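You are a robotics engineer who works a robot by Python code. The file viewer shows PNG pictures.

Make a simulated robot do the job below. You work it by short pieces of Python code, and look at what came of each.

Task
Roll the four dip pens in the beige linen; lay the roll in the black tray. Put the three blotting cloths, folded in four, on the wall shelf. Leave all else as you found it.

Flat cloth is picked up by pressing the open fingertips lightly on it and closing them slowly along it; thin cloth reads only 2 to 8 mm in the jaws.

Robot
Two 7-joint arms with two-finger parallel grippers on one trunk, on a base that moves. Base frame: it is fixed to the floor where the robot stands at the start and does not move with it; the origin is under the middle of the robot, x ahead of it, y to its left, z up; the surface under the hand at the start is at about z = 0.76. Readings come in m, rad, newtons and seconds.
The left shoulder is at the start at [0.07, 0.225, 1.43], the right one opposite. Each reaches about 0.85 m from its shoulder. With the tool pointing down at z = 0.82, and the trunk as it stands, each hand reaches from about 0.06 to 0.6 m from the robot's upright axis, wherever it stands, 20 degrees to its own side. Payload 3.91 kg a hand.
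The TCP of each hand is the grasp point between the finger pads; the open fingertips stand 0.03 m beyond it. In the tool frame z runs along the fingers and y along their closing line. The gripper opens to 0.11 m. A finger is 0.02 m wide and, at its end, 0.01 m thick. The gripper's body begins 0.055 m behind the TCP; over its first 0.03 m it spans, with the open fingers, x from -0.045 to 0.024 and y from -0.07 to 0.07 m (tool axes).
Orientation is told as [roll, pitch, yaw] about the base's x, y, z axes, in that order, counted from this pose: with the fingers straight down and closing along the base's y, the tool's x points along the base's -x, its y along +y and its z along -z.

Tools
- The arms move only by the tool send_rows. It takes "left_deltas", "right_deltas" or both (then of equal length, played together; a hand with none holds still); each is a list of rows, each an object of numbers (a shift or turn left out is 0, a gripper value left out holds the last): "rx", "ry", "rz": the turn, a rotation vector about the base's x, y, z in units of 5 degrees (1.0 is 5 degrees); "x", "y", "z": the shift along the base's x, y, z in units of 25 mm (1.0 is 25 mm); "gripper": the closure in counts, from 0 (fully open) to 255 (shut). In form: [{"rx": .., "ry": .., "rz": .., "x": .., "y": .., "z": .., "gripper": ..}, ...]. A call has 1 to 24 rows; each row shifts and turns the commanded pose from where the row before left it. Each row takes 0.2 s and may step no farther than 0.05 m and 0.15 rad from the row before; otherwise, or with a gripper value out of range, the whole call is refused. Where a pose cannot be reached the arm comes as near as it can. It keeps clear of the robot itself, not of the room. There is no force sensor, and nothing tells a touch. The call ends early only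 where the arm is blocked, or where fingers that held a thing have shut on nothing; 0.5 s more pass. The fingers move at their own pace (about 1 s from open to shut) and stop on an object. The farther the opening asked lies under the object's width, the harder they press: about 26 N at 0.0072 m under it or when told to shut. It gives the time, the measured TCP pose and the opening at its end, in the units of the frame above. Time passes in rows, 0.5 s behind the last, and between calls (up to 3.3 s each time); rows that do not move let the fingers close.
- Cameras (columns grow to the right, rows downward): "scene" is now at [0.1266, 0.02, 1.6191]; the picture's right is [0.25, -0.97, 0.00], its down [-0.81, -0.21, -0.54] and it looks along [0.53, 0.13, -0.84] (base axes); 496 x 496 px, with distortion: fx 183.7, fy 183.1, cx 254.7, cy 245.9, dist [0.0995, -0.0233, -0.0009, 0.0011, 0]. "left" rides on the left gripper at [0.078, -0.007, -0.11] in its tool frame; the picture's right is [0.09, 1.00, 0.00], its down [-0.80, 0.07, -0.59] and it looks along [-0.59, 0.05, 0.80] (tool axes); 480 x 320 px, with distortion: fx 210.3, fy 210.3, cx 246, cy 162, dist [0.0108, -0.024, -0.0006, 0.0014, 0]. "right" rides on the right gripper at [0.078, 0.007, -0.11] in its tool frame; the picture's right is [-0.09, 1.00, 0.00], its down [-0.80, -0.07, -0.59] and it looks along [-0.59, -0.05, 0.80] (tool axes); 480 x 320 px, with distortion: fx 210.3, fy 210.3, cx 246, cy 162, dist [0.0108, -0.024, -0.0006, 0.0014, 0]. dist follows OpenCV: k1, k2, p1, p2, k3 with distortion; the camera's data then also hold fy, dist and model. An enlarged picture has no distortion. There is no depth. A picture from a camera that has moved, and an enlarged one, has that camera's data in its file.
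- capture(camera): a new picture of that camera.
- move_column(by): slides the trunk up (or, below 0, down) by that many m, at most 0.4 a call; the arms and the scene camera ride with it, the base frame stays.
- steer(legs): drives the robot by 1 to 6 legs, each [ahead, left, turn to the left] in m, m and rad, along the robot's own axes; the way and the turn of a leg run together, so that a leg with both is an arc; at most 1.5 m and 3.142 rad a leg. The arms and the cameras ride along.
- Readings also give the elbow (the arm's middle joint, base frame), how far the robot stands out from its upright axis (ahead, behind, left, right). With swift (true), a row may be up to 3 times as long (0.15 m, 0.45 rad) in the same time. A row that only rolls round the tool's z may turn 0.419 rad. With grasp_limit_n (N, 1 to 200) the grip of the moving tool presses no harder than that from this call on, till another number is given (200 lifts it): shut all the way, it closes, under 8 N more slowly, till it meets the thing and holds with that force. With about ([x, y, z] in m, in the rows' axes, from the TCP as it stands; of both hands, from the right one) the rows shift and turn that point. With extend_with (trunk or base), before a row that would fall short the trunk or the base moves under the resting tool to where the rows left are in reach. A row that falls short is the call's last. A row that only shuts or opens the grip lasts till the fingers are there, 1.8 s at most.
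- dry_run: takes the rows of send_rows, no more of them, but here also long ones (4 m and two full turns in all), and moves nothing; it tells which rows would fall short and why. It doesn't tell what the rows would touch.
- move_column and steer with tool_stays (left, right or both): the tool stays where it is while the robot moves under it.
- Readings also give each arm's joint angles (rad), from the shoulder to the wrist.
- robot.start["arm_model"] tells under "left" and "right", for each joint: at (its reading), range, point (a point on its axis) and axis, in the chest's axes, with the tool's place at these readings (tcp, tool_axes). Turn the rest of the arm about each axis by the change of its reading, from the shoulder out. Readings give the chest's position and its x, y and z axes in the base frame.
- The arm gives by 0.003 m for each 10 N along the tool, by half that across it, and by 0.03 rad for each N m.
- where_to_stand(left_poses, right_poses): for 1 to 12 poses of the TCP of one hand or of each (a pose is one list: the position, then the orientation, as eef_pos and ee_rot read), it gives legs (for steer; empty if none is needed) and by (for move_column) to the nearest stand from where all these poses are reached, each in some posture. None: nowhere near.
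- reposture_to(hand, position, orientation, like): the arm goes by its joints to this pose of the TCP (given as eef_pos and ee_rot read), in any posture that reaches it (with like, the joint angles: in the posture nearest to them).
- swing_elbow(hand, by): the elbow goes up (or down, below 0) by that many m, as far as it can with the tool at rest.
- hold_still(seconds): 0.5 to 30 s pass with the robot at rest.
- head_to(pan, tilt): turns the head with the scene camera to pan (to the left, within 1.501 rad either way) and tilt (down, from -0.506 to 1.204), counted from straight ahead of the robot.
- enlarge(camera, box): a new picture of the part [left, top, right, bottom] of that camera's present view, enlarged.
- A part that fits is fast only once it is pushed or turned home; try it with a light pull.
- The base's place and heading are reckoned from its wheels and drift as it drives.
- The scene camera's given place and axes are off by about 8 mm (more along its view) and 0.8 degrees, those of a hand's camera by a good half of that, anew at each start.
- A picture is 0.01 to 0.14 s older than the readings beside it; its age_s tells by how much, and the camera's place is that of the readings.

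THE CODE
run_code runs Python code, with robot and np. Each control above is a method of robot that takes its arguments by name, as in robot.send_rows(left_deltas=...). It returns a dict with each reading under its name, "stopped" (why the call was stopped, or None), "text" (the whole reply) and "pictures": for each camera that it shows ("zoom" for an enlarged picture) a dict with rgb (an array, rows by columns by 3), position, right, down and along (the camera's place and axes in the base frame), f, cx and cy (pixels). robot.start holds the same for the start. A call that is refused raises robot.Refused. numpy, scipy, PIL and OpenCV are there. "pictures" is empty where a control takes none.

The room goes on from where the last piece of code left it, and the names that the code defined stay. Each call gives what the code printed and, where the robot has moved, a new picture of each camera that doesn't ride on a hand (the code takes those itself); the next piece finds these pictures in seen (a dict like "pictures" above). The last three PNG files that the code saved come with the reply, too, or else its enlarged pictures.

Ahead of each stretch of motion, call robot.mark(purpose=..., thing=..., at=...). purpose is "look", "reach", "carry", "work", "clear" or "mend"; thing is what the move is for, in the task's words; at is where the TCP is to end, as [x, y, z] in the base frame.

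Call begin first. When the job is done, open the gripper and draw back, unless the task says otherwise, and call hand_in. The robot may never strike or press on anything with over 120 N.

Request:
begin()

```text
The code runs in /workdir/runs/start0.
time: 0.0
left_eef_pos: [0.2861, 0.3398, 1.006]
left_ee_rot: [0.0, 0.0, 0.0]
left_opening: 0.11
left_joint angles: [-0.457, -0.07, 0.302, 2.204, 0.391, -1.759, -0.686]
left_elbow: [-0.045, 0.21, 1.153]
right_eef_pos: [0.3746, -0.006, 0.9082]
right_ee_rot: [-0.002, 0.002, 0.0]
right_opening: 0.11
right_joint angles: [-0.016, 0.01, -0.627, 1.56, 0.016, -1.541, 0.613]
right_elbow: [0.081, -0.217, 1.13]
trunk travel left (down, up): [-0.925, 0.015]
robot x, y, heading: [0.0003, -0.0002, 0.001]
stands out: [0.43, 0.26, 0.41, 0.29]
chest position: [0.0027, 0.0012, 1.4298]
chest axes: [[1.0, 0.0, -0.0019], [0.0, 1.0, -0.0009], [0.0019, 0.0009, 1.0]]
head pan, tilt: [0.248, 0.993]
at 0 s; pictures: scene
```

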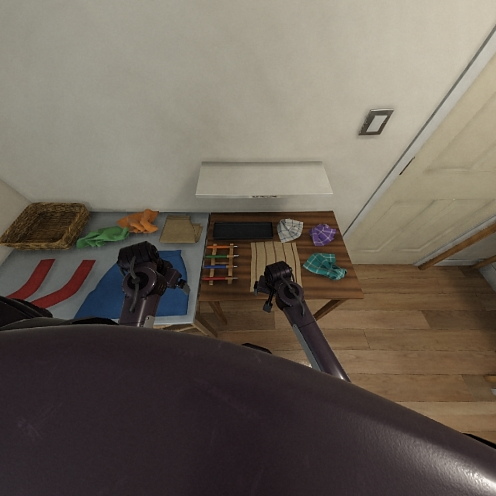

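```python
import numpy as np, cv2
from PIL import Image
print(robot.start.keys())
print(robot.start['arm_model'])
z1=robot.enlarge(camera="scene", box=[185,150,375,340])
print(z1['text'])
z2=robot.enlarge(camera="scene", box=[195,205,285,295])
z3=robot.enlarge(camera="scene", box=[268,205,358,295])
print({k:v for k,v in z1['pictures']['zoom'].items() if k!='rgb'})
```

```text
dict_keys(['stopped', 'text', 'time', 'left_eef_pos', 'left_ee_rot', 'left_opening', 'left_joint angles', 'left_elbow', 'right_eef_pos', 'right_ee_rot', 'right_opening', 'right_joint angles', 'right_elbow', 'trunk travel left (down, up)', 'robot x, y, heading', 'stands out', 'chest position', 'chest axes', 'head pan, tilt', 'pictures', 'arm_model'])
{'left': {'at': [-0.45675, -0.06981, 0.30159, 2.20365, 0.39113, -1.75912, -0.68591], 'range': [[-1.15192, 2.96706], [-0.40143, 2.56563], [-2.56563, 2.56563], [0.03491, 2.51327], [-1.46608, 1.46608], [-2.00713, 2.00713], [-3.00197, 3.00197]], 'point': [[0.0673, 0.1538, 0.0004], [0.0673, 0.2238, 0.0005], [0.0279, 0.2176, -0.0801], [-0.0472, 0.209, -0.2771], [0.2247, 0.2912, -0.2463], [0.2816, 0.3379, -0.232], [0.2818, 0.338, -0.287]], 'axis': [[0.0, -1.0, -0.0009], [0.8983, 0.0004, -0.4393], [0.4383, 0.069, 0.8962], [0.2961, -0.9525, -0.0715], [-0.1485, -0.1198, 0.9816], [0.6335, -0.7737, 0.0014], [-0.0037, -0.0012, 1.0]], 'slides': [False, False, False, False, False, False, False], 'tcp': [0.2823, 0.3381, -0.422], 'tool_axes': [[-1.0, -0.0001, -0.0037], [-0.0001, 1.0, 0.0012], [0.0037, 0.0012, -1.0]]}, 'right': {'at': [-0.01571, 0.011, -0.62727, 1.5605, 0.01606, -1.542, 0.61226], 'range': [[-1.15192, 2.96706], [-0.40143, 2.56563], [-2.56563, 2.56563], [0.03491, 2.51327], [-1.46608, 1.46608], [-2.00713, 2.00713], [-3.00197, 3.00197]], 'point': [[0.0673, -0.1562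, 0.0002], [0.0673, -0.2262, 0.0001], [0.0661, -0.2271, -0.0899], [0.0793, -0.2175, -0.3002], [0.3095, -0.0506, -0.328], [0.3709, -0.0076, -0.3301], [0.371, -0.0076, -0.3851]], 'axis': [[0.0, -1.0, -0.0009], [-0.9999, 0.0, 0.0139], [-0.0139, -0.0102, -0.9999], [0.5871, -0.8095, 0.0001], [-0.0222, -0.0163, -0.9996], [0.574, -0.8189, 0.0006], [0.0014, 0.0003, -1.0]], 'slides': [False, False, False, False, False, False, False], 'tcp': [0.3712, -0.0075, -0.5201], 'tool_axes': [[-1.0, 0.0008, -0.0014], [0.0008, 1.0, 0.0003], [0.0014, 0.0003, -1.0]]}}
2.67 times; it has an f, cx and cy of its own
{'position': array([0.1266, 0.02  , 1.6191]), 'right': array([ 2.460e-01, -9.693e-01,  4.000e-04]), 'down': array([-0.813 , -0.2065, -0.5445]), 'along': array([ 0.5278,  0.1336, -0.8388]), 'f': 490.3, 'cx': 185.1, 'cy': 249.9, 'age_s': 0.026}
at 0 s; pictures: 002_zoom.png, 003_zoom.png, 004_zoom.png
```

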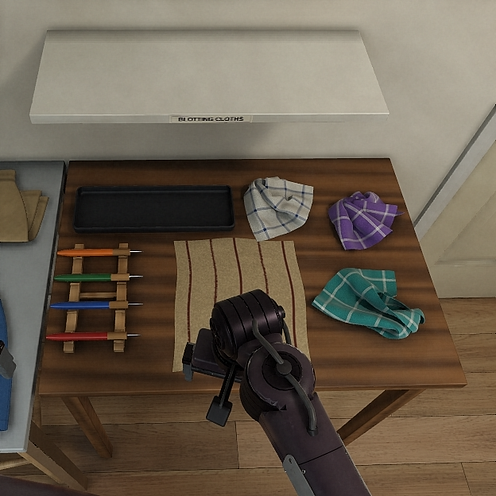

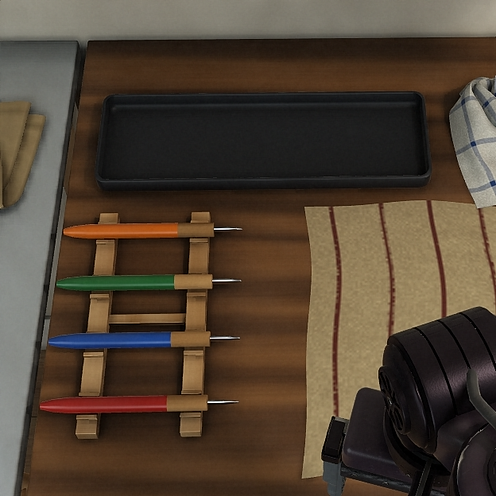

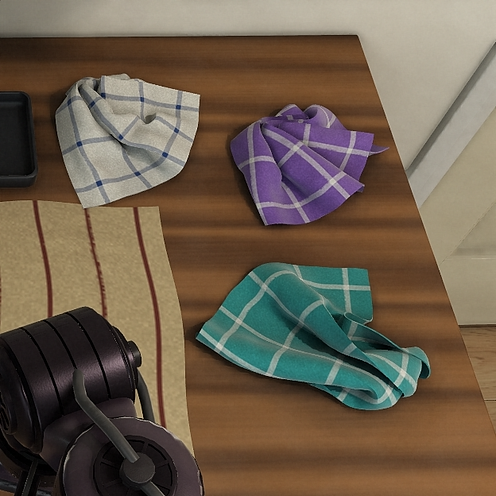

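```python
import os, json
def cam_params(p):
    return dict(pos=np.array(p['position'],float),R=np.array([p['right'],p['down'],p['along']],float),fx=p['f'],fy=p.get('fy',p['f']),cx=p['cx'],cy=p['cy'],dist=np.array(p.get('dist',[0,0,0,0,0]),float))
def proj(p,P):
    c=cam_params(p); P=np.atleast_2d(np.array(P,float))
    Q=(P-c['pos'])@c['R'].T
    x=Q[:,0]/Q[:,2]; y=Q[:,1]/Q[:,2]; k1,k2,p1,p2,k3=c['dist']
    r2=x*x+y*y; rad=1+k1*r2+k2*r2**2+k3*r2**3
    xd=x*rad+2*p1*x*y+p2*(r2+2*x*x); yd=y*rad+p1*(r2+2*y*y)+2*p2*x*y
    out=np.stack([c['fx']*xd+c['cx'],c['fy']*yd+c['cy']],1)
    out[(Q[:,2]<=0)|(r2>3.5)]=-1e4
    return out
def ray(p,uv):
    c=cam_params(p); K=np.array([[c['fx'],0,c['cx']],[0,c['fy'],c['cy']],[0,0,1]])
    n=cv2.undistortPointsIter(np.array(uv,float).reshape(-1,1,2),K,c['dist'],None,None,(3,50,1e-9)).reshape(-1,2)
    d=np.c_[n,np.ones(len(n))]@c['R']
    return c['pos'],d/np.linalg.norm(d,axis=1,keepdims=True)
def bp(p,uv,z):
    o,d=ray(p,uv); t=(z-o[2])/d[:,2]
    return o+d*t[:,None]
def tri(obs):
    A=np.zeros((3,3));b=np.zeros(3)
    rs=[]
    for p,uv in obs:
        o,d=ray(p,uv);d=d[0];M=np.eye(3)-np.outer(d,d);A+=M;b+=M@o;rs.append((o,M))
    X=np.linalg.solve(A,b)
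    return X,[float(np.linalg.norm(M@(X-o))) for o,M in rs]
def ortho(p,xr,yr,z,res=0.001,grid=0.05,name=None,gain=1.0):
    # picture: up=+x, left=+y
    H=int(round((xr[1]-xr[0])/res));W=int(round((yr[1]-yr[0])/res))
    xs=xr[1]-(np.arange(H)+.5)*res; ys=yr[1]-(np.arange(W)+.5)*res
    X,Y=np.meshgrid(xs,ys,indexing='ij')
    uv=proj(p,np.stack([X.ravel(),Y.ravel(),np.full(X.size,z)],1)).reshape(H,W,2).astype(np.float32)
    im=cv2.remap(np.ascontiguousarray(p['rgb']).astype(np.uint8),uv[...,0],uv[...,1],cv2.INTER_CUBIC)
    im=np.clip(im.astype(float)*gain,0,255).astype(np.uint8)
    if grid:
        ov=im.copy()
        for gx in np.arange(np.ceil(xr[0]/grid)*grid,xr[1],grid):
            r=int(round((xr[1]-gx)/res-.5)); cv2.line(ov,(0,r),(W,r),(255,255,0),1)
        for gy in np.arange(np.ceil(yr[0]/grid)*grid,yr[1],grid):
            c=int(round((yr[1]-gy)/res-.5)); cv2.line(ov,(c,0),(c,H),(255,255,0),1)
        im=cv2.addWeighted(ov,0.3,im,0.7,0)
        for gx in np.arange(np.ceil(xr[0]/grid)*grid,xr[1],grid):
            r=int(round((xr[1]-gx)/res-.5)); cv2.putText(im,'%.2f'%gx,(0,r-2),0,0.4,(255,255,255),1,cv2.LINE_AA)
        for gy in np.arange(np.ceil(yr[0]/grid)*grid,yr[1],grid):
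            c=int(round((yr[1]-gy)/res-.5)); cv2.putText(im,'%.2f'%gy,(c+2,12),0,0.4,(255,255,255),1,cv2.LINE_AA)
    if name: Image.fromarray(im).save(name)
    return im
def save(p,name,s=2,gain=1.0):
    im=p['rgb'] if isinstance(p,dict) else p
    im=np.clip(im.astype(float)*gain,0,255).astype(np.uint8)
    Image.fromarray(cv2.resize(im,None,fx=s,fy=s,interpolation=cv2.INTER_CUBIC)).save(name)
def cap(c): return robot.capture(camera=c)['pictures'][c]
def zoom(c,box): return robot.enlarge(camera=c,box=[int(b) for b in box])['pictures']['zoom']
R0=cap('right');L0=cap('left');S0=cap('scene')
Z1=z1['pictures']['zoom'];Z2=z2['pictures']['zoom'];Z3=z3['pictures']['zoom']
print({k:v for k,v in R0.items() if k!='rgb'})
save(R0,'r.png');save(L0,'l.png')
ortho(Z1,(0.2,0.85),(-0.4,0.45),0.76,name='o.png');
```

```text
{'position': array([2.9690e-01, 8.0000e-04, 1.0183e+00]), 'right': array([ 0.0888,  0.996 , -0.0031]), 'down': array([ 0.8017, -0.0697,  0.5936]), 'along': array([ 0.591 , -0.0552, -0.8047]), 'f': 210.3, 'cx': 246.0, 'cy': 162.0, 'fy': 210.3, 'dist': array([ 0.0108, -0.024 , -0.0006,  0.0014,  0.    ]), 'model': 'radial', 'age_s': 0.031}
at 0 s; pictures: r.png, l.png, o.png
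```

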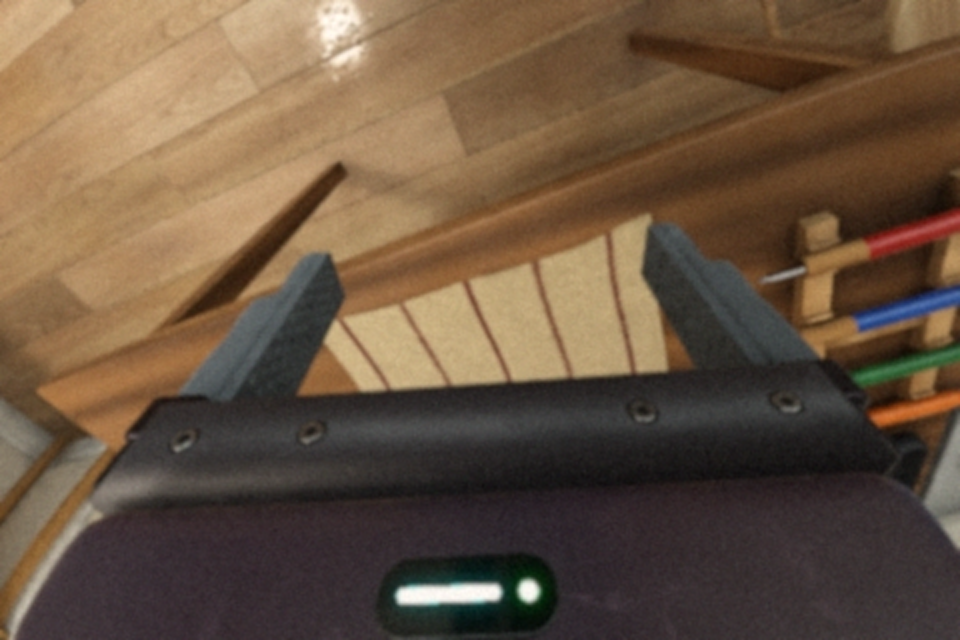

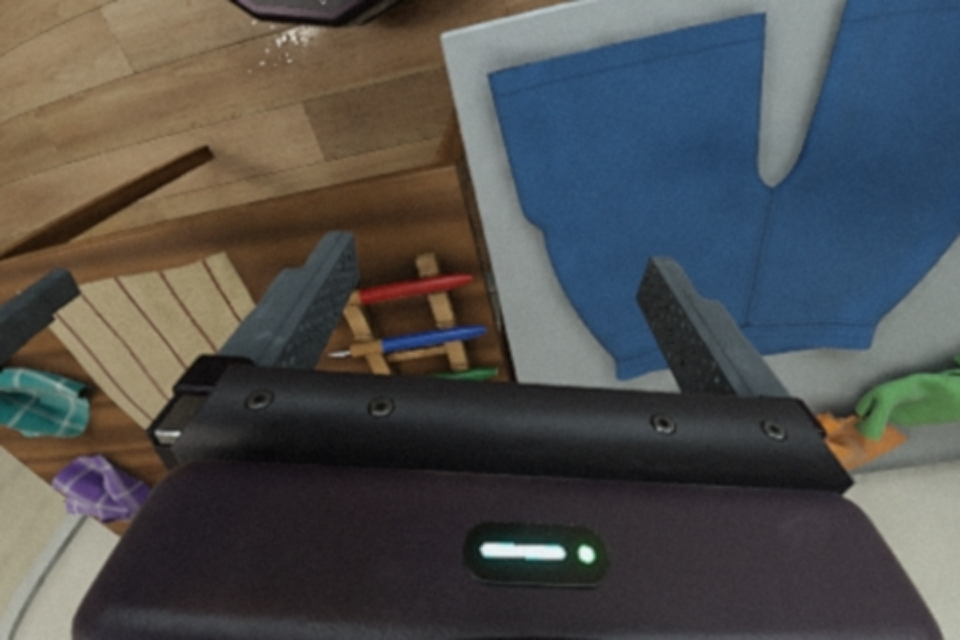

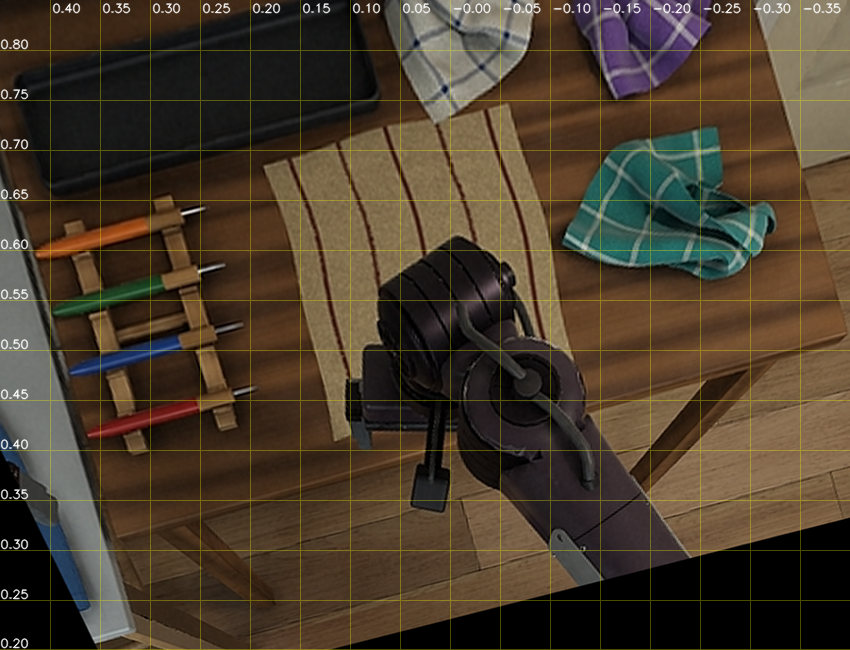

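```python
np.set_printoptions(precision=4,suppress=True)
print('tableFR',tri([(Z1,(466,384)),(R0,(20,194))]))
print('tableFL',tri([(Z1,(38,394)),(L0,(228.5,82))]))
print('linenFL',tri([(Z1,(173,371)),(L0,(112,126)),(R0,(325,106.5))]))
print('linenFL',tri([(L0,(112,126)),(R0,(325,106.5))]))
print('rednib',tri([(Z2,(238,401)),(R0,(381,141))]))
print('bluenib',tri([(Z2,(240,338)),(L0,(165,177.5))]))
print('red end',tri([(Z2,(40,406)),(L0,(236.5,139.5))]))
for n,uv in dict(FR=(466,384),FL=(38,394),BL=(70,160),BR=(390,158)).items(): print(n,bp(Z1,uv,0.76))
a=zoom('scene',[185,150,345,210]); save(a,'a.png',2)
b=zoom('scene',[0,170,230,340]); save(b,'b.png',2)
c=zoom('scene',[330,130,496,400]); save(c,'c.png',2)
```

```text
tableFR (array([ 0.5022, -0.3842,  0.7851]), [0.0013332242869945475, 0.0013332242869943695])
tableFL (array([0.2996, 0.3157, 0.8054]), [0.0021512754767711267, 0.0021512754767711857])
linenFL (array([0.4094, 0.1017, 0.7594]), [0.012357939553327993, 0.003487749551616372, 0.009830156832015977])
linenFL (array([0.4121, 0.0937, 0.7533]), [0.0012449710777803495, 0.0012449710777803979])
rednib (array([0.4751, 0.1914, 0.7402]), [0.004325163833732739, 0.004325163833732757])
bluenib (array([0.5042, 0.1958, 0.7943]), [0.004666819834578671, 0.0046668198345785426])
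red end (array([0.3907, 0.3354, 0.8159]), [0.0056229390500025875, 0.005622939050002505])
FR [[ 0.5149 -0.396   0.76  ]]
FL [[0.3115 0.3328 0.76  ]]
BL [[0.8463 0.4838 0.76  ]]
BR [[ 1.0398 -0.2515  0.76  ]]
at 0 s; pictures: a.png, b.png, c.png
```

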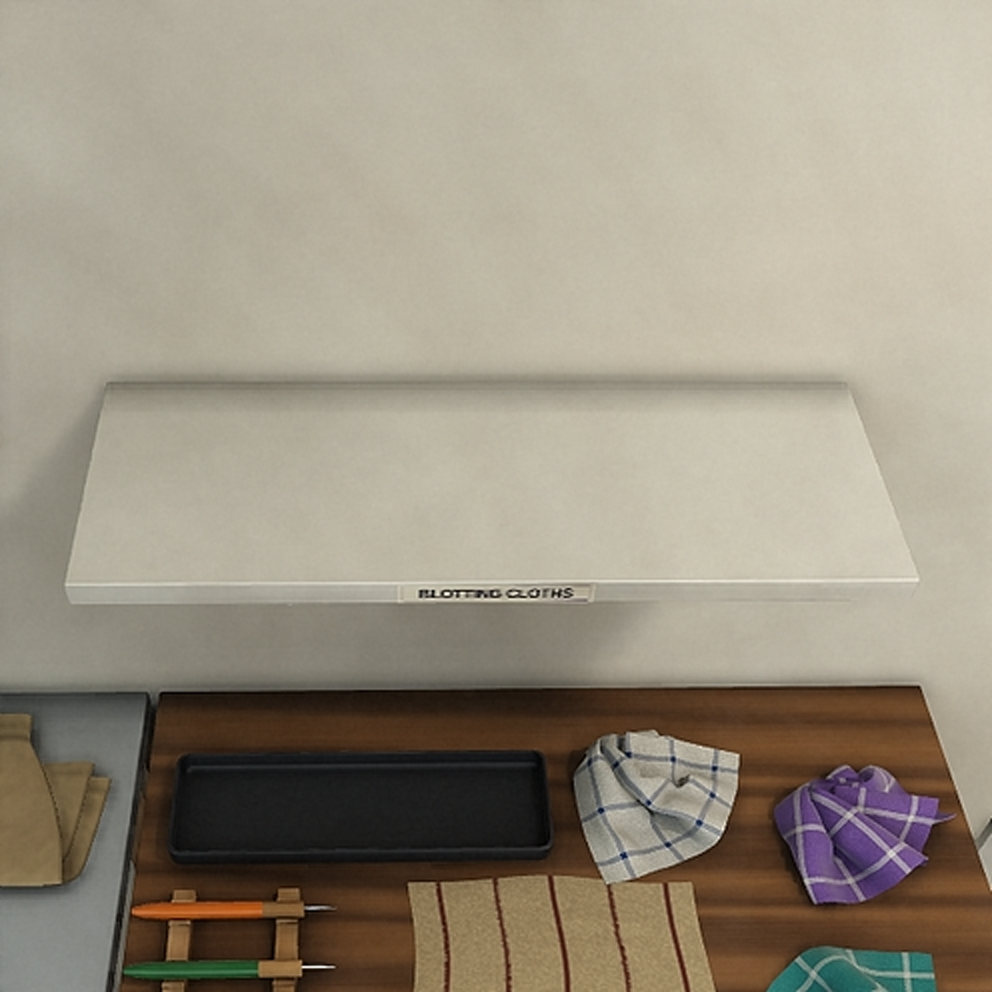

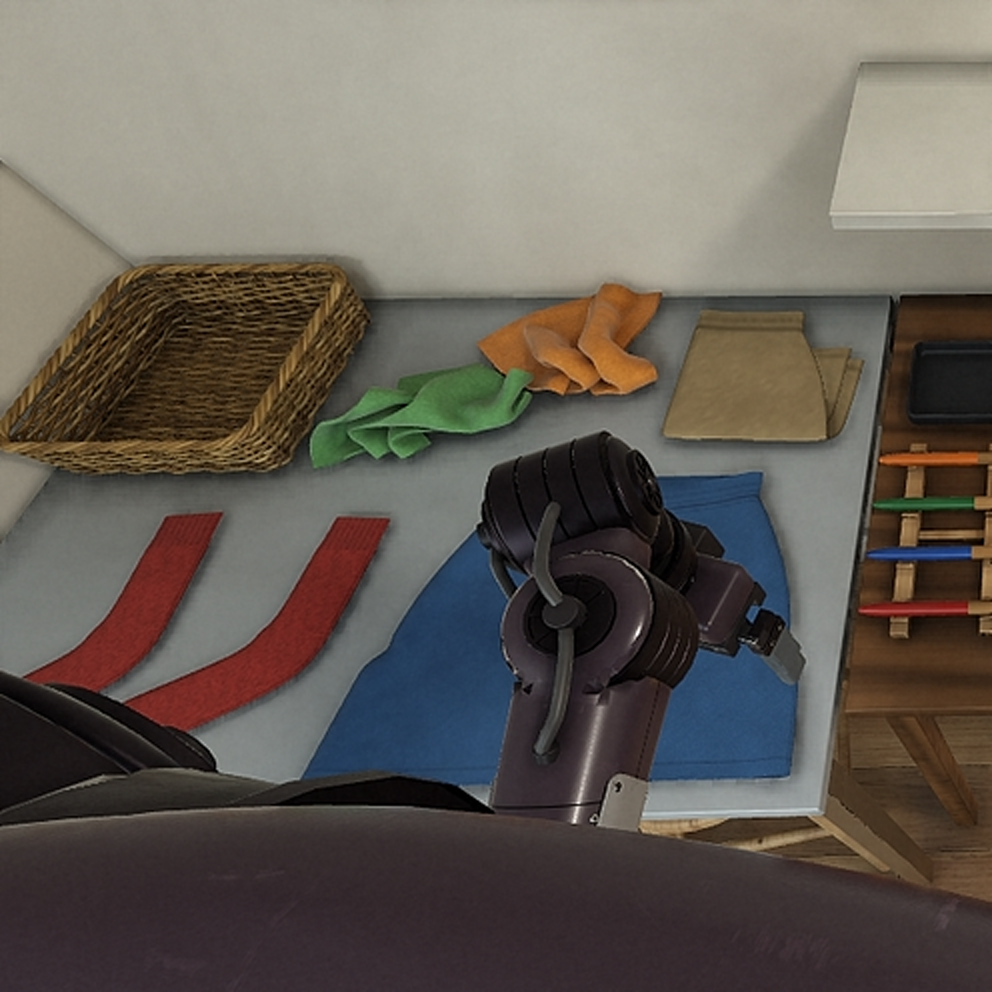

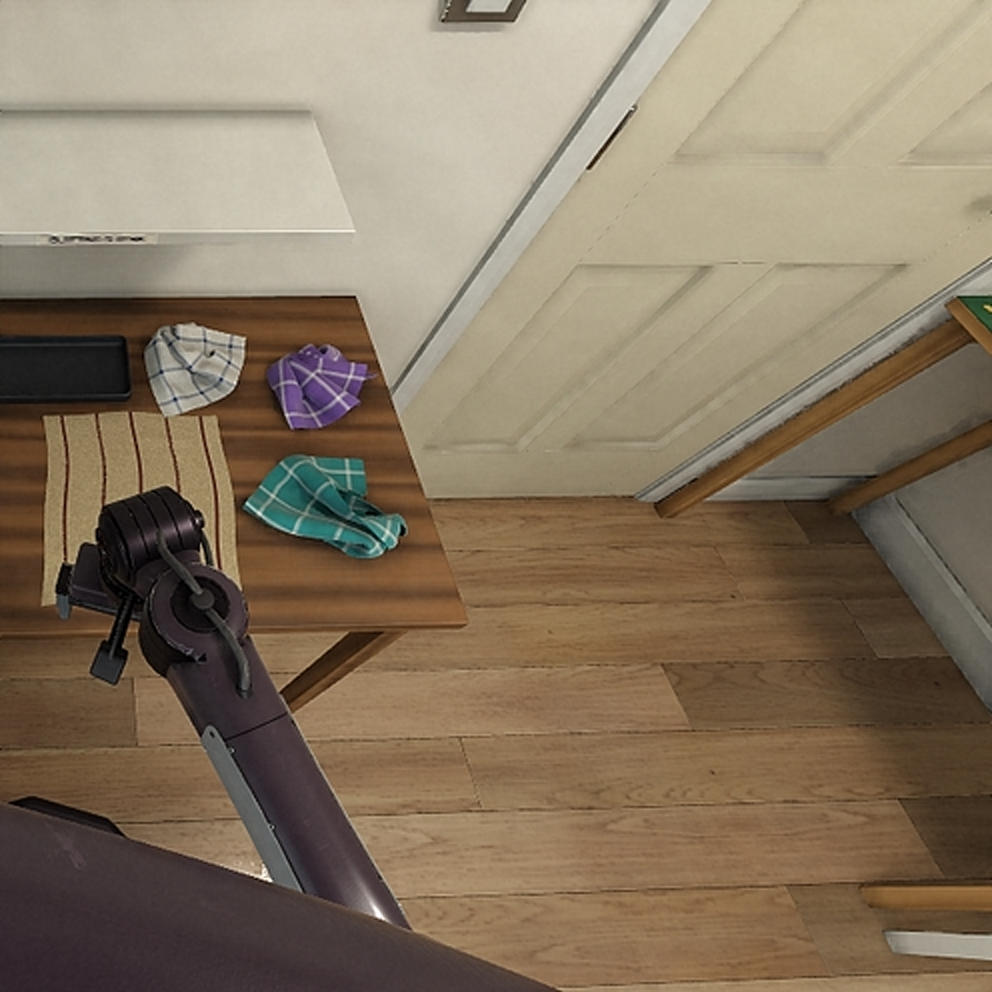

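```python
import time
TH=0.265
def RT(th=None):
    th=TH if th is None else th
    return np.array([[np.cos(th),-np.sin(th),0],[np.sin(th),np.cos(th),0],[0,0,1]])
def T2B(p): return np.array(p,float)@RT().T
def B2T(p): return np.array(p,float)@RT()
for n,uv in dict(FR=(466,384),FL=(38,394),BL=(70,160),BR=(390,158)).items(): print(n,B2T(bp(Z1,uv,0.76)))
for z in (1.0,1.03,1.06,1.1,1.15):
    print(z,[B2T(bp(a,np.array(uv)/2,z))[0] for uv in [(108,383),(846,383),(66,582),(918,579)]])
print('base front',[bp(L0,np.array(uv)/2,z)[0] for z in (0.1,0.3) for uv in [(255,18),(345,25),(400,3)]])
print('leg FR foot',B2T(bp(R0,(170,83),0)),B2T(bp(L0,(104,77),0)),'leg FL foot',B2T(bp(R0,(317,21),0)))
def orthoT(p,ur,vr,z,res=0.001,grid=0.05,name=None,gain=1.0):
    q=dict(p); q['position']=B2T(p['position']); 
    for k in ('right','down','along'): q[k]=B2T(p[k])
    return ortho(q,ur,vr,z,res,grid,name,gain)
orthoT(Z1,(0.35,0.98),(-0.55,0.3),0.76,res=0.0008,name='o.png',gain=1.3);
```

```text
FR [[ 0.3932 -0.5171  0.76  ]]
FL [[0.3878 0.2396 0.76  ]]
BL [[0.9435 0.2453 0.76  ]]
BR [[ 0.9377 -0.5151  0.76  ]]
1.0 [array([1.0886, 0.2619, 1.    ]), array([ 1.0782, -0.3976,  1.    ]), array([0.8302, 0.2592, 1.    ]), array([ 0.823, -0.4  ,  1.   ])]
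1.03 [array([1.042 , 0.2485, 1.03  ]), array([ 1.0321, -0.379 ,  1.03  ]), array([0.7961, 0.2459, 1.03  ]), array([ 0.7893, -0.3813,  1.03  ])]
1.06 [array([0.9955, 0.2352, 1.06  ]), array([ 0.986 , -0.3604,  1.06  ]), array([0.7621, 0.2327, 1.06  ]), array([ 0.7556, -0.3626,  1.06  ])]
1.1 [array([0.9334, 0.2174, 1.1   ]), array([ 0.9246, -0.3356,  1.1   ]), array([0.7167, 0.2151, 1.1   ]), array([ 0.7107, -0.3377,  1.1   ])]
1.15 [array([0.8557, 0.1951, 1.15  ]), array([ 0.8478, -0.3046,  1.15  ]), array([0.6599, 0.193 , 1.15  ]), array([ 0.6545, -0.3065,  1.15  ])]
base front [array([ 0.2537, -0.134 ,  0.1   ]), array([0.2523, 0.043 , 0.1   ]), array([0.2082, 0.1527, 0.1   ]), array([ 0.2447, -0.042 ,  0.3   ]), array([0.2436, 0.1001, 0.3   ]), array([0.2081, 0.1883, 0.3   ])]
leg FR foot [[ 0.4327 -0.5167  0.    ]] [[ 0.4434 -0.5005  0.    ]] leg FL foot [[0.4276 0.1714 0.    ]]
at 0 s; pictures: o.png
```

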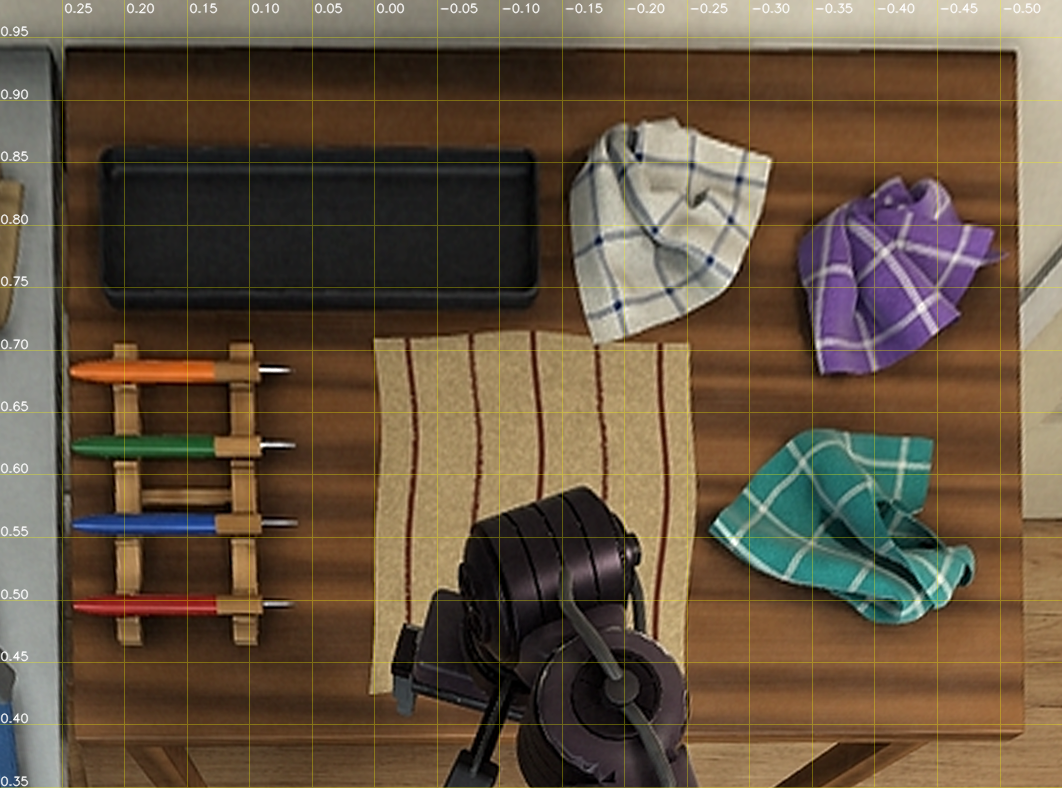

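```python
from scipy.spatial.transform import Rotation as Rot
from scipy.optimize import least_squares
AM=robot.start['arm_model']
R_HOME=np.diag([-1.,1.,-1.])
def fk(hand,q):
    m=AM[hand]; R=np.eye(3); t=np.zeros(3); pts=[]
    for i in range(7):
        p=np.array(m['point'][i]); ax=np.array(m['axis'][i]); ax=ax/np.linalg.norm(ax)
        pts.append(R@p+t)
        Ri=Rot.from_rotvec(ax*(q[i]-m['at'][i])).as_matrix()
        t=R@(p-Ri@p)+t; R=R@Ri
    return R@np.array(m['tcp'])+t, R@np.array(m['tool_axes']).T, np.array(pts)
def ik(hand,p,R,q0=None,w=0.002):
    m=AM[hand]; rg=np.array(m['range']); q0=np.array(m['at'] if q0 is None else q0)
    def f(q):
        pp,RR,_=fk(hand,q)
        return np.r_[pp-p,0.2*Rot.from_matrix(RR@R.T).as_rotvec(),w*(q-q0)]
    s=least_squares(f,np.clip(q0,rg[:,0]+.031,rg[:,1]-.031),bounds=(rg[:,0]+.03,rg[:,1]-.03))
    return s.x,np.linalg.norm(s.fun[:3]),np.linalg.norm(s.fun[3:6])/0.2
def ori(yaw=0,lean=0,side=0):
    # table frame; yaw about z first, then lean (+: fingers point away from the robot), side (+: fingers point to the left)
    return Rot.from_euler('zyx',[yaw,-lean,side],degrees=True).as_matrix()@R_HOME
for ub,zc in [(0.14,1.43),(0.14,1.33),(0.17,1.33),(0.17,1.28)]:
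    print('stand',ub,zc)
    ch=np.array([ub,-0.125,zc])
    for nm,h,p,R in [('pen far','left',(0.67,0.15,0.8),ori(-90,0)),('pen near','left',(0.49,0.15,0.8),ori(-90,0)),
        ('edge far L','left',(0.70,-0.05,0.79),ori(-90,0)),('edge far R','right',(0.70,-0.2,0.79),ori(90,0)),
        ('edge near L','left',(0.43,-0.05,0.79),ori(-90,0)),
        ('roll -35','left',(0.6,-0.125,0.8),ori(-90,-35)),('roll +60','left',(0.52,-0.125,0.8),ori(-90,60)),
        ('roll -45','left',(0.52,-0.125,0.8),ori(-90,-45)),
        ('tray','left',(0.8,0.045,0.81),ori(-90,25)),('white','right',(0.85,-0.3,0.79),ori(0,30)),('shelf','right',(0.85,-0.2,1.12),ori(0,30))]:
        q,e,er=ik(h,np.array(p)-ch,R,q0=[0,0.2,0,1.5,0,-1.3,1.0 if h=='left' else -1.0] if 0 else None)
        print('  ',nm,q.round(2),round(e,4),round(er,3))
```

```text
stand 0.14 1.43
   pen far [ 0.47  0.09  0.04  0.62 -0.13 -1.09 -1.53] 0.0001 0.0
   pen near [-0.22  0.08  0.12  1.42 -0.28 -1.2  -1.41] 0.0 0.0
   edge far L [ 0.75 -0.2  -0.21  0.13 -0.   -0.85 -1.28] 0.0155 0.052
   edge far R [ 0.75 -0.2  -0.23  0.13 -0.01 -0.85 -1.26] 0.0157 0.053
   edge near L [-0.25  0.1  -0.54  1.44  0.12 -1.18 -1.13] 0.0 0.0
   roll -35 [ 0.73 -0.31 -0.07  0.12 -0.   -1.32 -1.25] 0.0354 0.16
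   roll +60 [-0.18 -0.17 -0.7   0.89  0.72  0.17 -1.29] 0.0001 0.0
   roll -45 [ 0.66 -0.32 -0.04  0.13 -0.   -1.47 -1.25] 0.0229 0.107
   tray [ 0.77 -0.07 -0.19  0.13 -0.   -0.44 -1.37] 0.0193 0.034
   white [ 0.77 -0.05 -0.22  0.12 -0.   -0.3   0.23] 0.0619 0.072
   shelf [ 0.74 -0.06 -0.36  1.09 -0.09 -1.31  0.45] 0.0 0.0
stand 0.14 1.33
   pen far [ 0.31  0.06  0.11  1.14 -0.21 -1.45 -1.49] 0.0 0.0
   pen near [-0.29 -0.04  0.22  1.79 -0.29 -1.49 -1.51] 0.0 0.0
   edge far L [ 0.51 -0.14 -0.26  0.81 -0.03 -1.34 -1.25] 0.0001 0.0
   edge far R [ 0.65 -0.04 -0.41  0.67 -0.67 -1.22 -0.58] 0.0001 0.0
   edge near L [-0.31  0.2  -0.56  1.81  0.01 -1.45 -0.99] 0.0 0.0
   roll -35 [ 0.84 -0.34 -0.04  0.15 -0.   -1.6  -1.22] 0.0021 0.01
   roll +60 [-0.34 -0.02 -0.8   1.43  0.79 -0.09 -1.49] 0.0 0.0
   roll -45 [ 0.46 -0.34 -0.09  0.66 -0.06 -1.93 -1.16] 0.0001 0.0
   tray [ 0.53  0.   -0.19  0.82 -0.03 -0.91 -1.35] 0.0001 0.0
   white [ 0.89 -0.06 -0.21  0.14 -0.02 -0.5   0.22] 0.0042 0.008
   shelf [ 0.84 -0.1  -0.3   1.19 -0.09 -1.52  0.4 ] 0.0 0.0
stand 0.17 1.33
   pen far [ 0.2   0.05  0.13  1.28 -0.23 -1.48 -1.48] 0.0 0.0
   pen near [-0.39 -0.07  0.24  1.86 -0.3  -1.47 -1.52] 0.0 0.0
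   edge far L [ 0.38 -0.11 -0.29  1.   -0.04 -1.4  -1.22] 0.0001 0.0
   edge far R [ 0.53  0.   -0.41  0.86 -0.77 -1.27 -0.46] 0.0 0.0
   edge near L [-0.36  0.26 -0.62  1.87  0.05 -1.43 -0.95] 0.0 0.0
   roll -35 [ 0.55 -0.33 -0.13  0.6  -0.05 -1.79 -1.17] 0.0001 0.001
   roll +60 [-0.41 -0.01 -0.82  1.46  0.81 -0.04 -1.51] 0.0 0.0
   roll -45 [ 0.31 -0.34 -0.16  0.85 -0.02 -1.98 -1.19] 0.0014 0.003
   tray [ 0.4   0.03 -0.21  1.01 -0.04 -0.97 -1.33] 0.0001 0.0
   white [ 0.64  0.06 -0.39  0.61 -0.13 -0.69  0.46] 0.0001 0.0
   shelf [ 0.75 -0.08 -0.32  1.35 -0.08 -1.59  0.4 ] 0.0 0.0
stand 0.17 1.28
   pen far [ 0.19  0.02  0.16  1.44 -0.22 -1.63 -1.51] 0.0 0.0
   pen near [-0.4  -0.12  0.25  2.02 -0.23 -1.61 -1.61] 0.0 0.0
   edge far L [ 0.35 -0.11 -0.28  1.18 -0.07 -1.55 -1.2 ] 0.0 0.0
   edge far R [ 0.46 -0.05 -0.24  1.05 -0.85 -1.49 -0.48] 0.0 0.0
   edge near L [-0.38  0.27 -0.59  2.03 -0.04 -1.56 -0.88] 0.0 0.0
   roll -35 [ 0.45 -0.34 -0.15  0.88 -0.07 -1.98 -1.14] 0.0001 0.0
   roll +60 [-0.47  0.01 -0.84  1.66  0.84 -0.12 -1.63] 0.0 0.0
   roll -45 [ 0.26 -0.34 -0.19  1.    0.   -1.98 -1.18] 0.0363 0.104
   tray [ 0.37  0.04 -0.19  1.19 -0.06 -1.12 -1.32] 0.0 0.0
   white [ 0.56  0.1  -0.33  0.88 -0.16 -0.88  0.46] 0.0 0.0
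   shelf [ 0.83 -0.1  -0.29  1.36 -0.07 -1.69  0.38] 0.0 0.0
at 0 s; pictures: none, as the robot has not moved
```

```python
p1=zoom('scene',[198,238,243,288]); save(p1,'a.png',2,1.3)
p2=zoom('left',[150,110,260,200]); save(p2,'b.png',2,1.3)
p3=zoom('right',[370,80,480,220]); save(p3,'c.png',2,1.2)
```

```text
at 0 s; pictures: a.png, b.png, c.png
```

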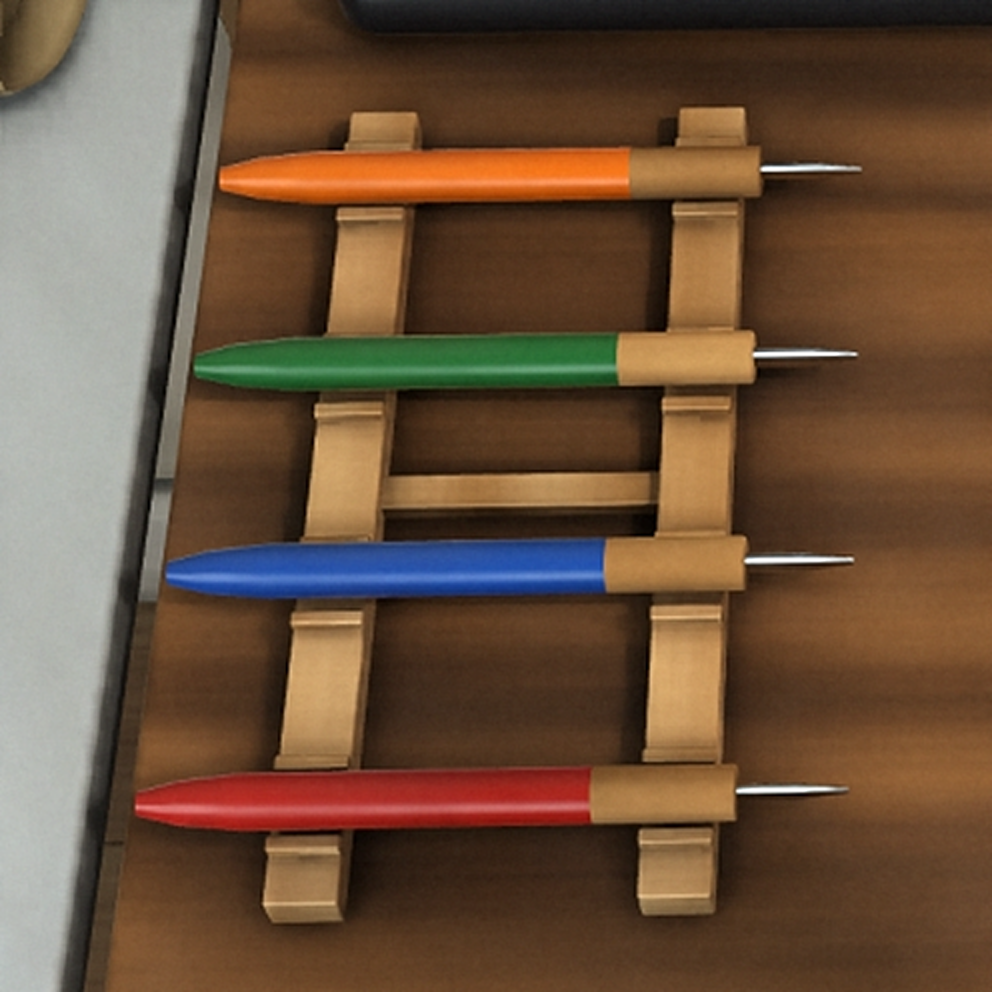

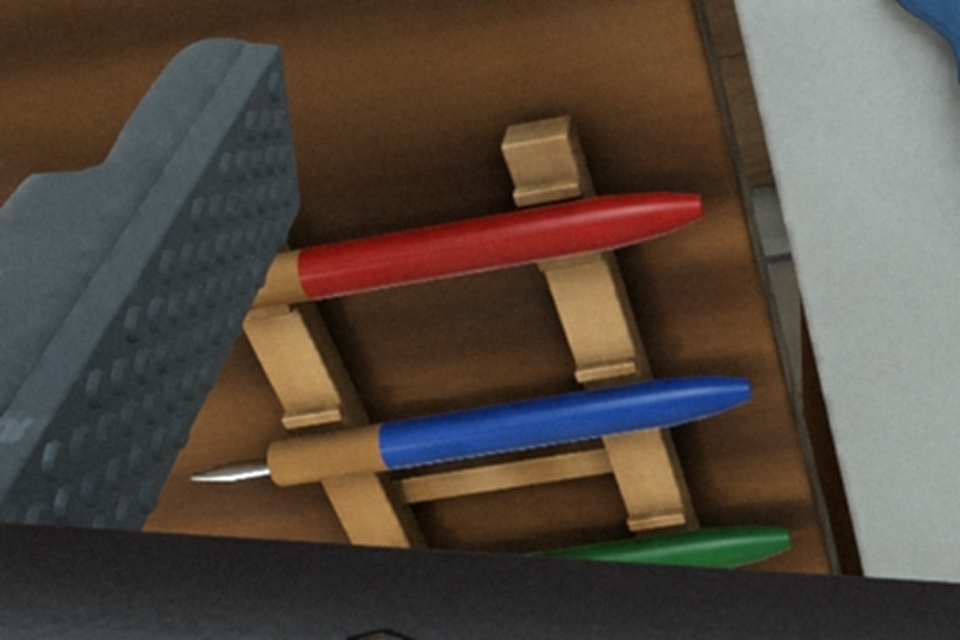

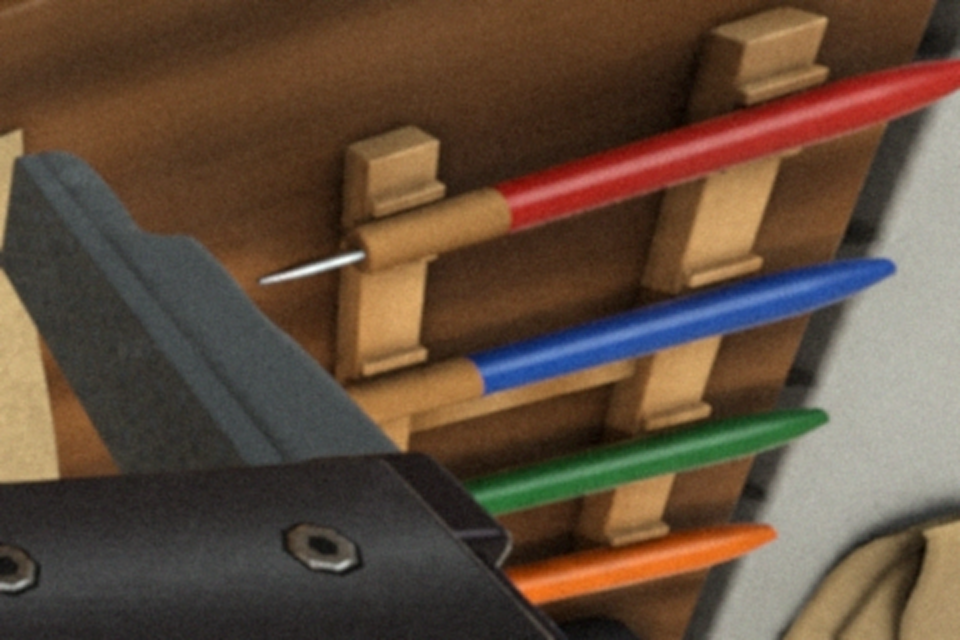

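```python
ST={'r':robot.start}; CMD={}
def meas(hand,r=None):
    r=r or ST['r']
    return B2T(r[hand+'_eef_pos']), RT().T@Rot.from_euler('xyz',r[hand+'_ee_rot']).as_matrix()@R_HOME
def sync(r=None,hands=('left','right')):
    if r is not None: ST['r']=r
    for h in hands:
        p,R=meas(h); CMD[h]=[p,R,CMD.get(h,[0,0,0])[2]]
sync()
def brief(r=None):
    r=r or ST['r']
    for h in ('left','right'):
        p,R=meas(h,r)
        e=Rot.from_matrix(R@R_HOME.T).as_euler('zyx',degrees=True)
        print(h,'p',p.round(4),'ori',np.round([e[0],-e[1],e[2]],1),'open',r[h+'_opening'],'err',((p-CMD[h][0])*1000).round(1),'q',np.round(r[h+'_joint angles'],2))
    print('t',r['time'],'stopped',r['stopped'],'chest',B2T(r['chest position']).round(4))
CAL0=dict(p1=p1,p2=p2,p3=p3,R0=R0,L0=L0,Z1=Z1,S0=S0)
tgt=T2B([0.16,-0.125,0]); th=TH
M=np.array([[np.sin(th)/th,-(1-np.cos(th))/th],[(1-np.cos(th))/th,np.sin(th)/th]])
al=np.linalg.solve(M,tgt[:2]); print(al)
robot.mark(purpose='reach',thing='dip pens',at=T2B([0.45,0.21,0.92]).tolist())
r=robot.steer(legs=[[float(al[0]),float(al[1]),float(th)]]); print(r['text'])
r=robot.move_column(by=-0.09,tool_stays='right'); 
r=robot.head_to(pan=0.0,tilt=1.0); print(r['text'])
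sync(r); brief()
```

```text
[ 0.1756 -0.1031]
time: 2.2
left_eef_pos: [0.3761, 0.3233, 1.0061]
left_ee_rot: [-0.002, 0.002, 0.263]
left_opening: 0.11
left_joint angles: [-0.457, -0.07, 0.302, 2.204, 0.391, -1.761, -0.686]
left_elbow: [0.089, 0.112, 1.153]
right_eef_pos: [0.5516, 0.0127, 0.9082]
right_ee_rot: [-0.002, 0.003, 0.262]
right_opening: 0.11
right_joint angles: [-0.016, 0.01, -0.627, 1.56, 0.016, -1.545, 0.613]
right_elbow: [0.322, -0.267, 1.13]
trunk travel left (down, up): [-0.925, 0.015]
robot x, y, heading: [0.1872, -0.0777, 0.267]
stands out: [0.43, 0.26, 0.41, 0.29]
chest position: [0.191, -0.0771, 1.4298]
chest axes: [[0.9655, 0.2603, -0.0028], [-0.2603, 0.9655, -0.0005], [0.0026, 0.0012, 1.0]]
head pan, tilt: [0.248, 0.993]
time: 5.3
left_eef_pos: [0.3757, 0.3232, 0.9161]
left_ee_rot: [-0.002, 0.002, 0.263]
left_opening: 0.11
left_joint angles: [-0.456, -0.066, 0.298, 2.203, 0.391, -1.763, -0.682]
left_elbow: [0.089, 0.113, 1.062]
right_eef_pos: [0.5511, 0.0131, 0.9086]
right_ee_rot: [-0.002, 0.003, 0.262]
right_opening: 0.11
right_joint angles: [-0.002, 0.005, -0.628, 1.798, 0.012, -1.794, 0.616]
right_elbow: [0.326, -0.264, 1.04]
trunk travel left (down, up): [-0.835, 0.105]
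robot x, y, heading: [0.1871, -0.0777, 0.267]
stands out: [0.43, 0.26, 0.41, 0.29]
chest position: [0.1894, -0.0771, 1.3396]
chest axes: [[0.9655, 0.2604, -0.0019], [-0.2604, 0.9655, -0.0009], [0.0016, 0.0013, 1.0]]
head pan, tilt: [-0.002, 1.0]
left p [0.4472 0.2135 0.9161] ori [-0.1 -0.1 -0.1] open 0.11 err [0. 0. 0.] q [-0.46 -0.07  0.3   2.2   0.39 -1.76 -0.68]
right p [ 0.5353 -0.1317  0.9086] ori [-0.2 -0.2 -0.1] open 0.11 err [0. 0. 0.] q [-0.    0.   -0.63  1.8   0.01 -1.79  0.62]
t 5.3 stopped None chest [ 0.1626 -0.124   1.3396]
at 5 s; pictures: scene
```

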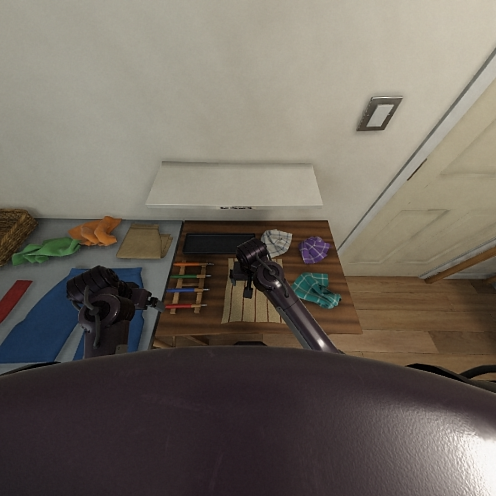

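```python
R1=cap('right');L1=cap('left');S1=cap('scene')
Z4=zoom('scene',[155,170,375,390]); 
save(R1,'r.png');save(L1,'l.png');save(Z4,'a.png',2,1.2)
```

```text
at 5 s; pictures: r.png, l.png, a.png
```

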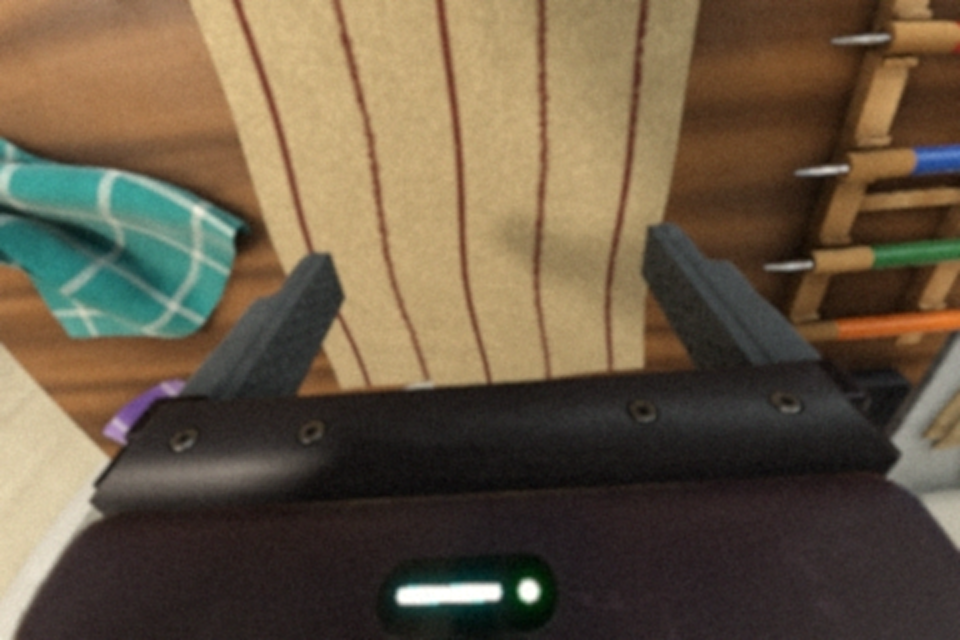

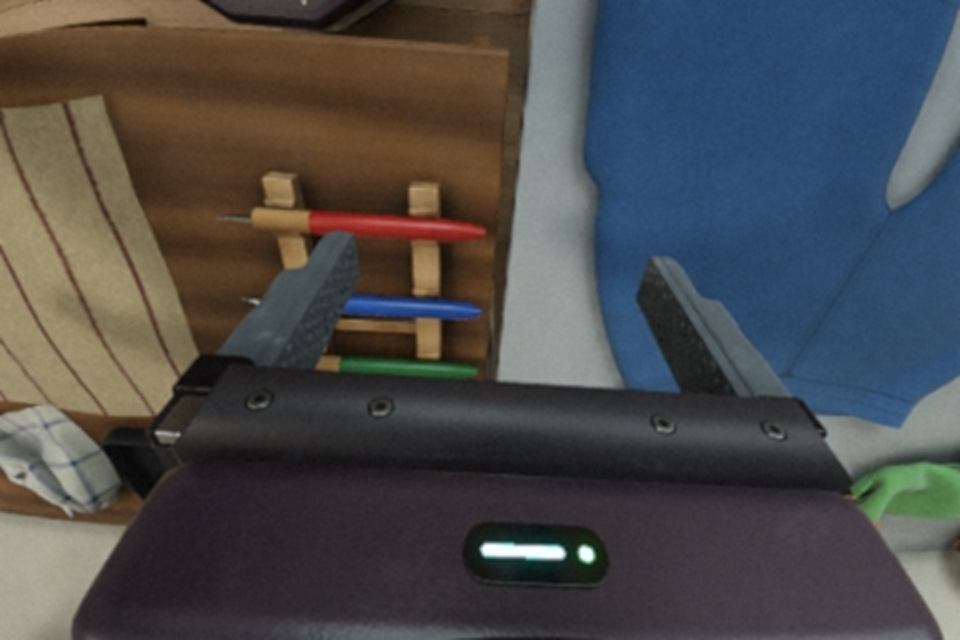

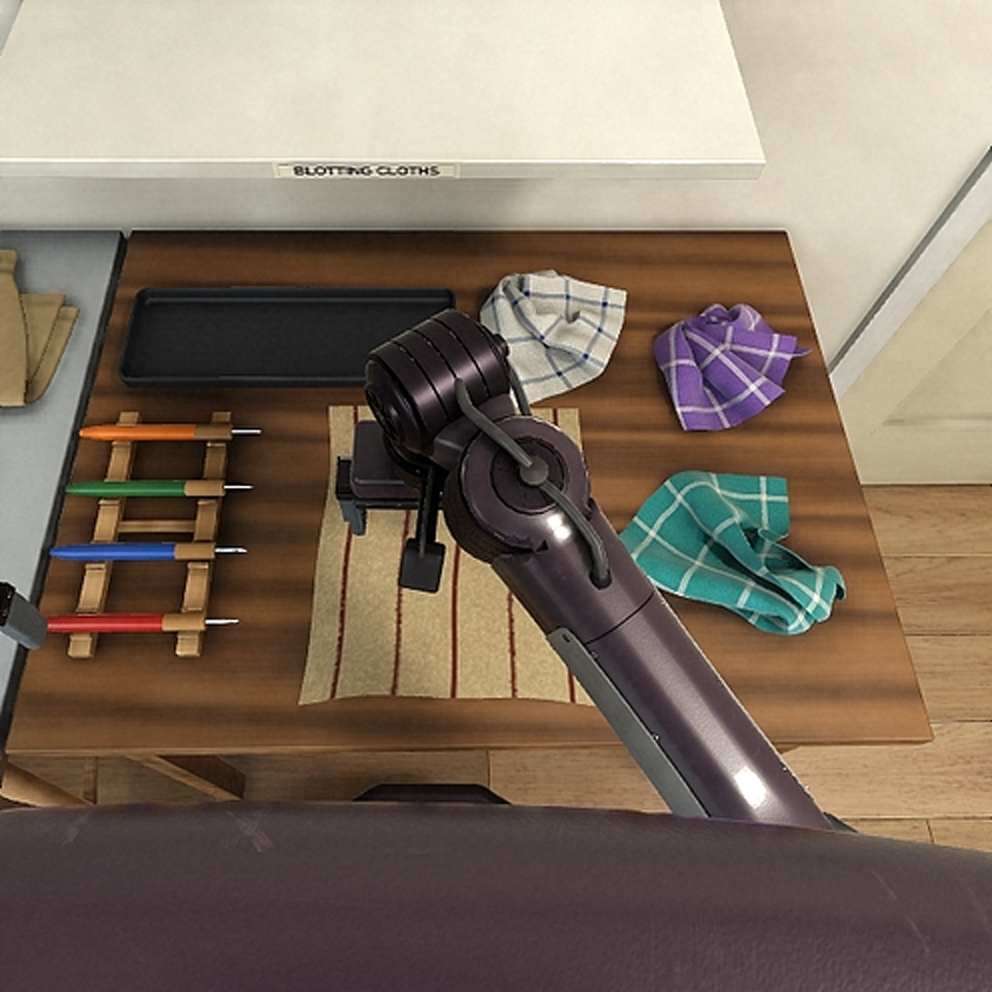

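```python
q1=zoom('scene',[160,250,245,335]); save(q1,'a.png',2,1.2)
q2=zoom('left',[30,10,280,177]); save(q2,'b.png',2,1.3)
q3=zoom('right',[240,0,480,190]); save(q3,'c.png',2,1.1)
print(q2['rgb'].shape,q3['rgb'].shape)
```

```text
(320, 480, 3) (320, 480, 3)
at 5 s; pictures: a.png, b.png, c.png
```

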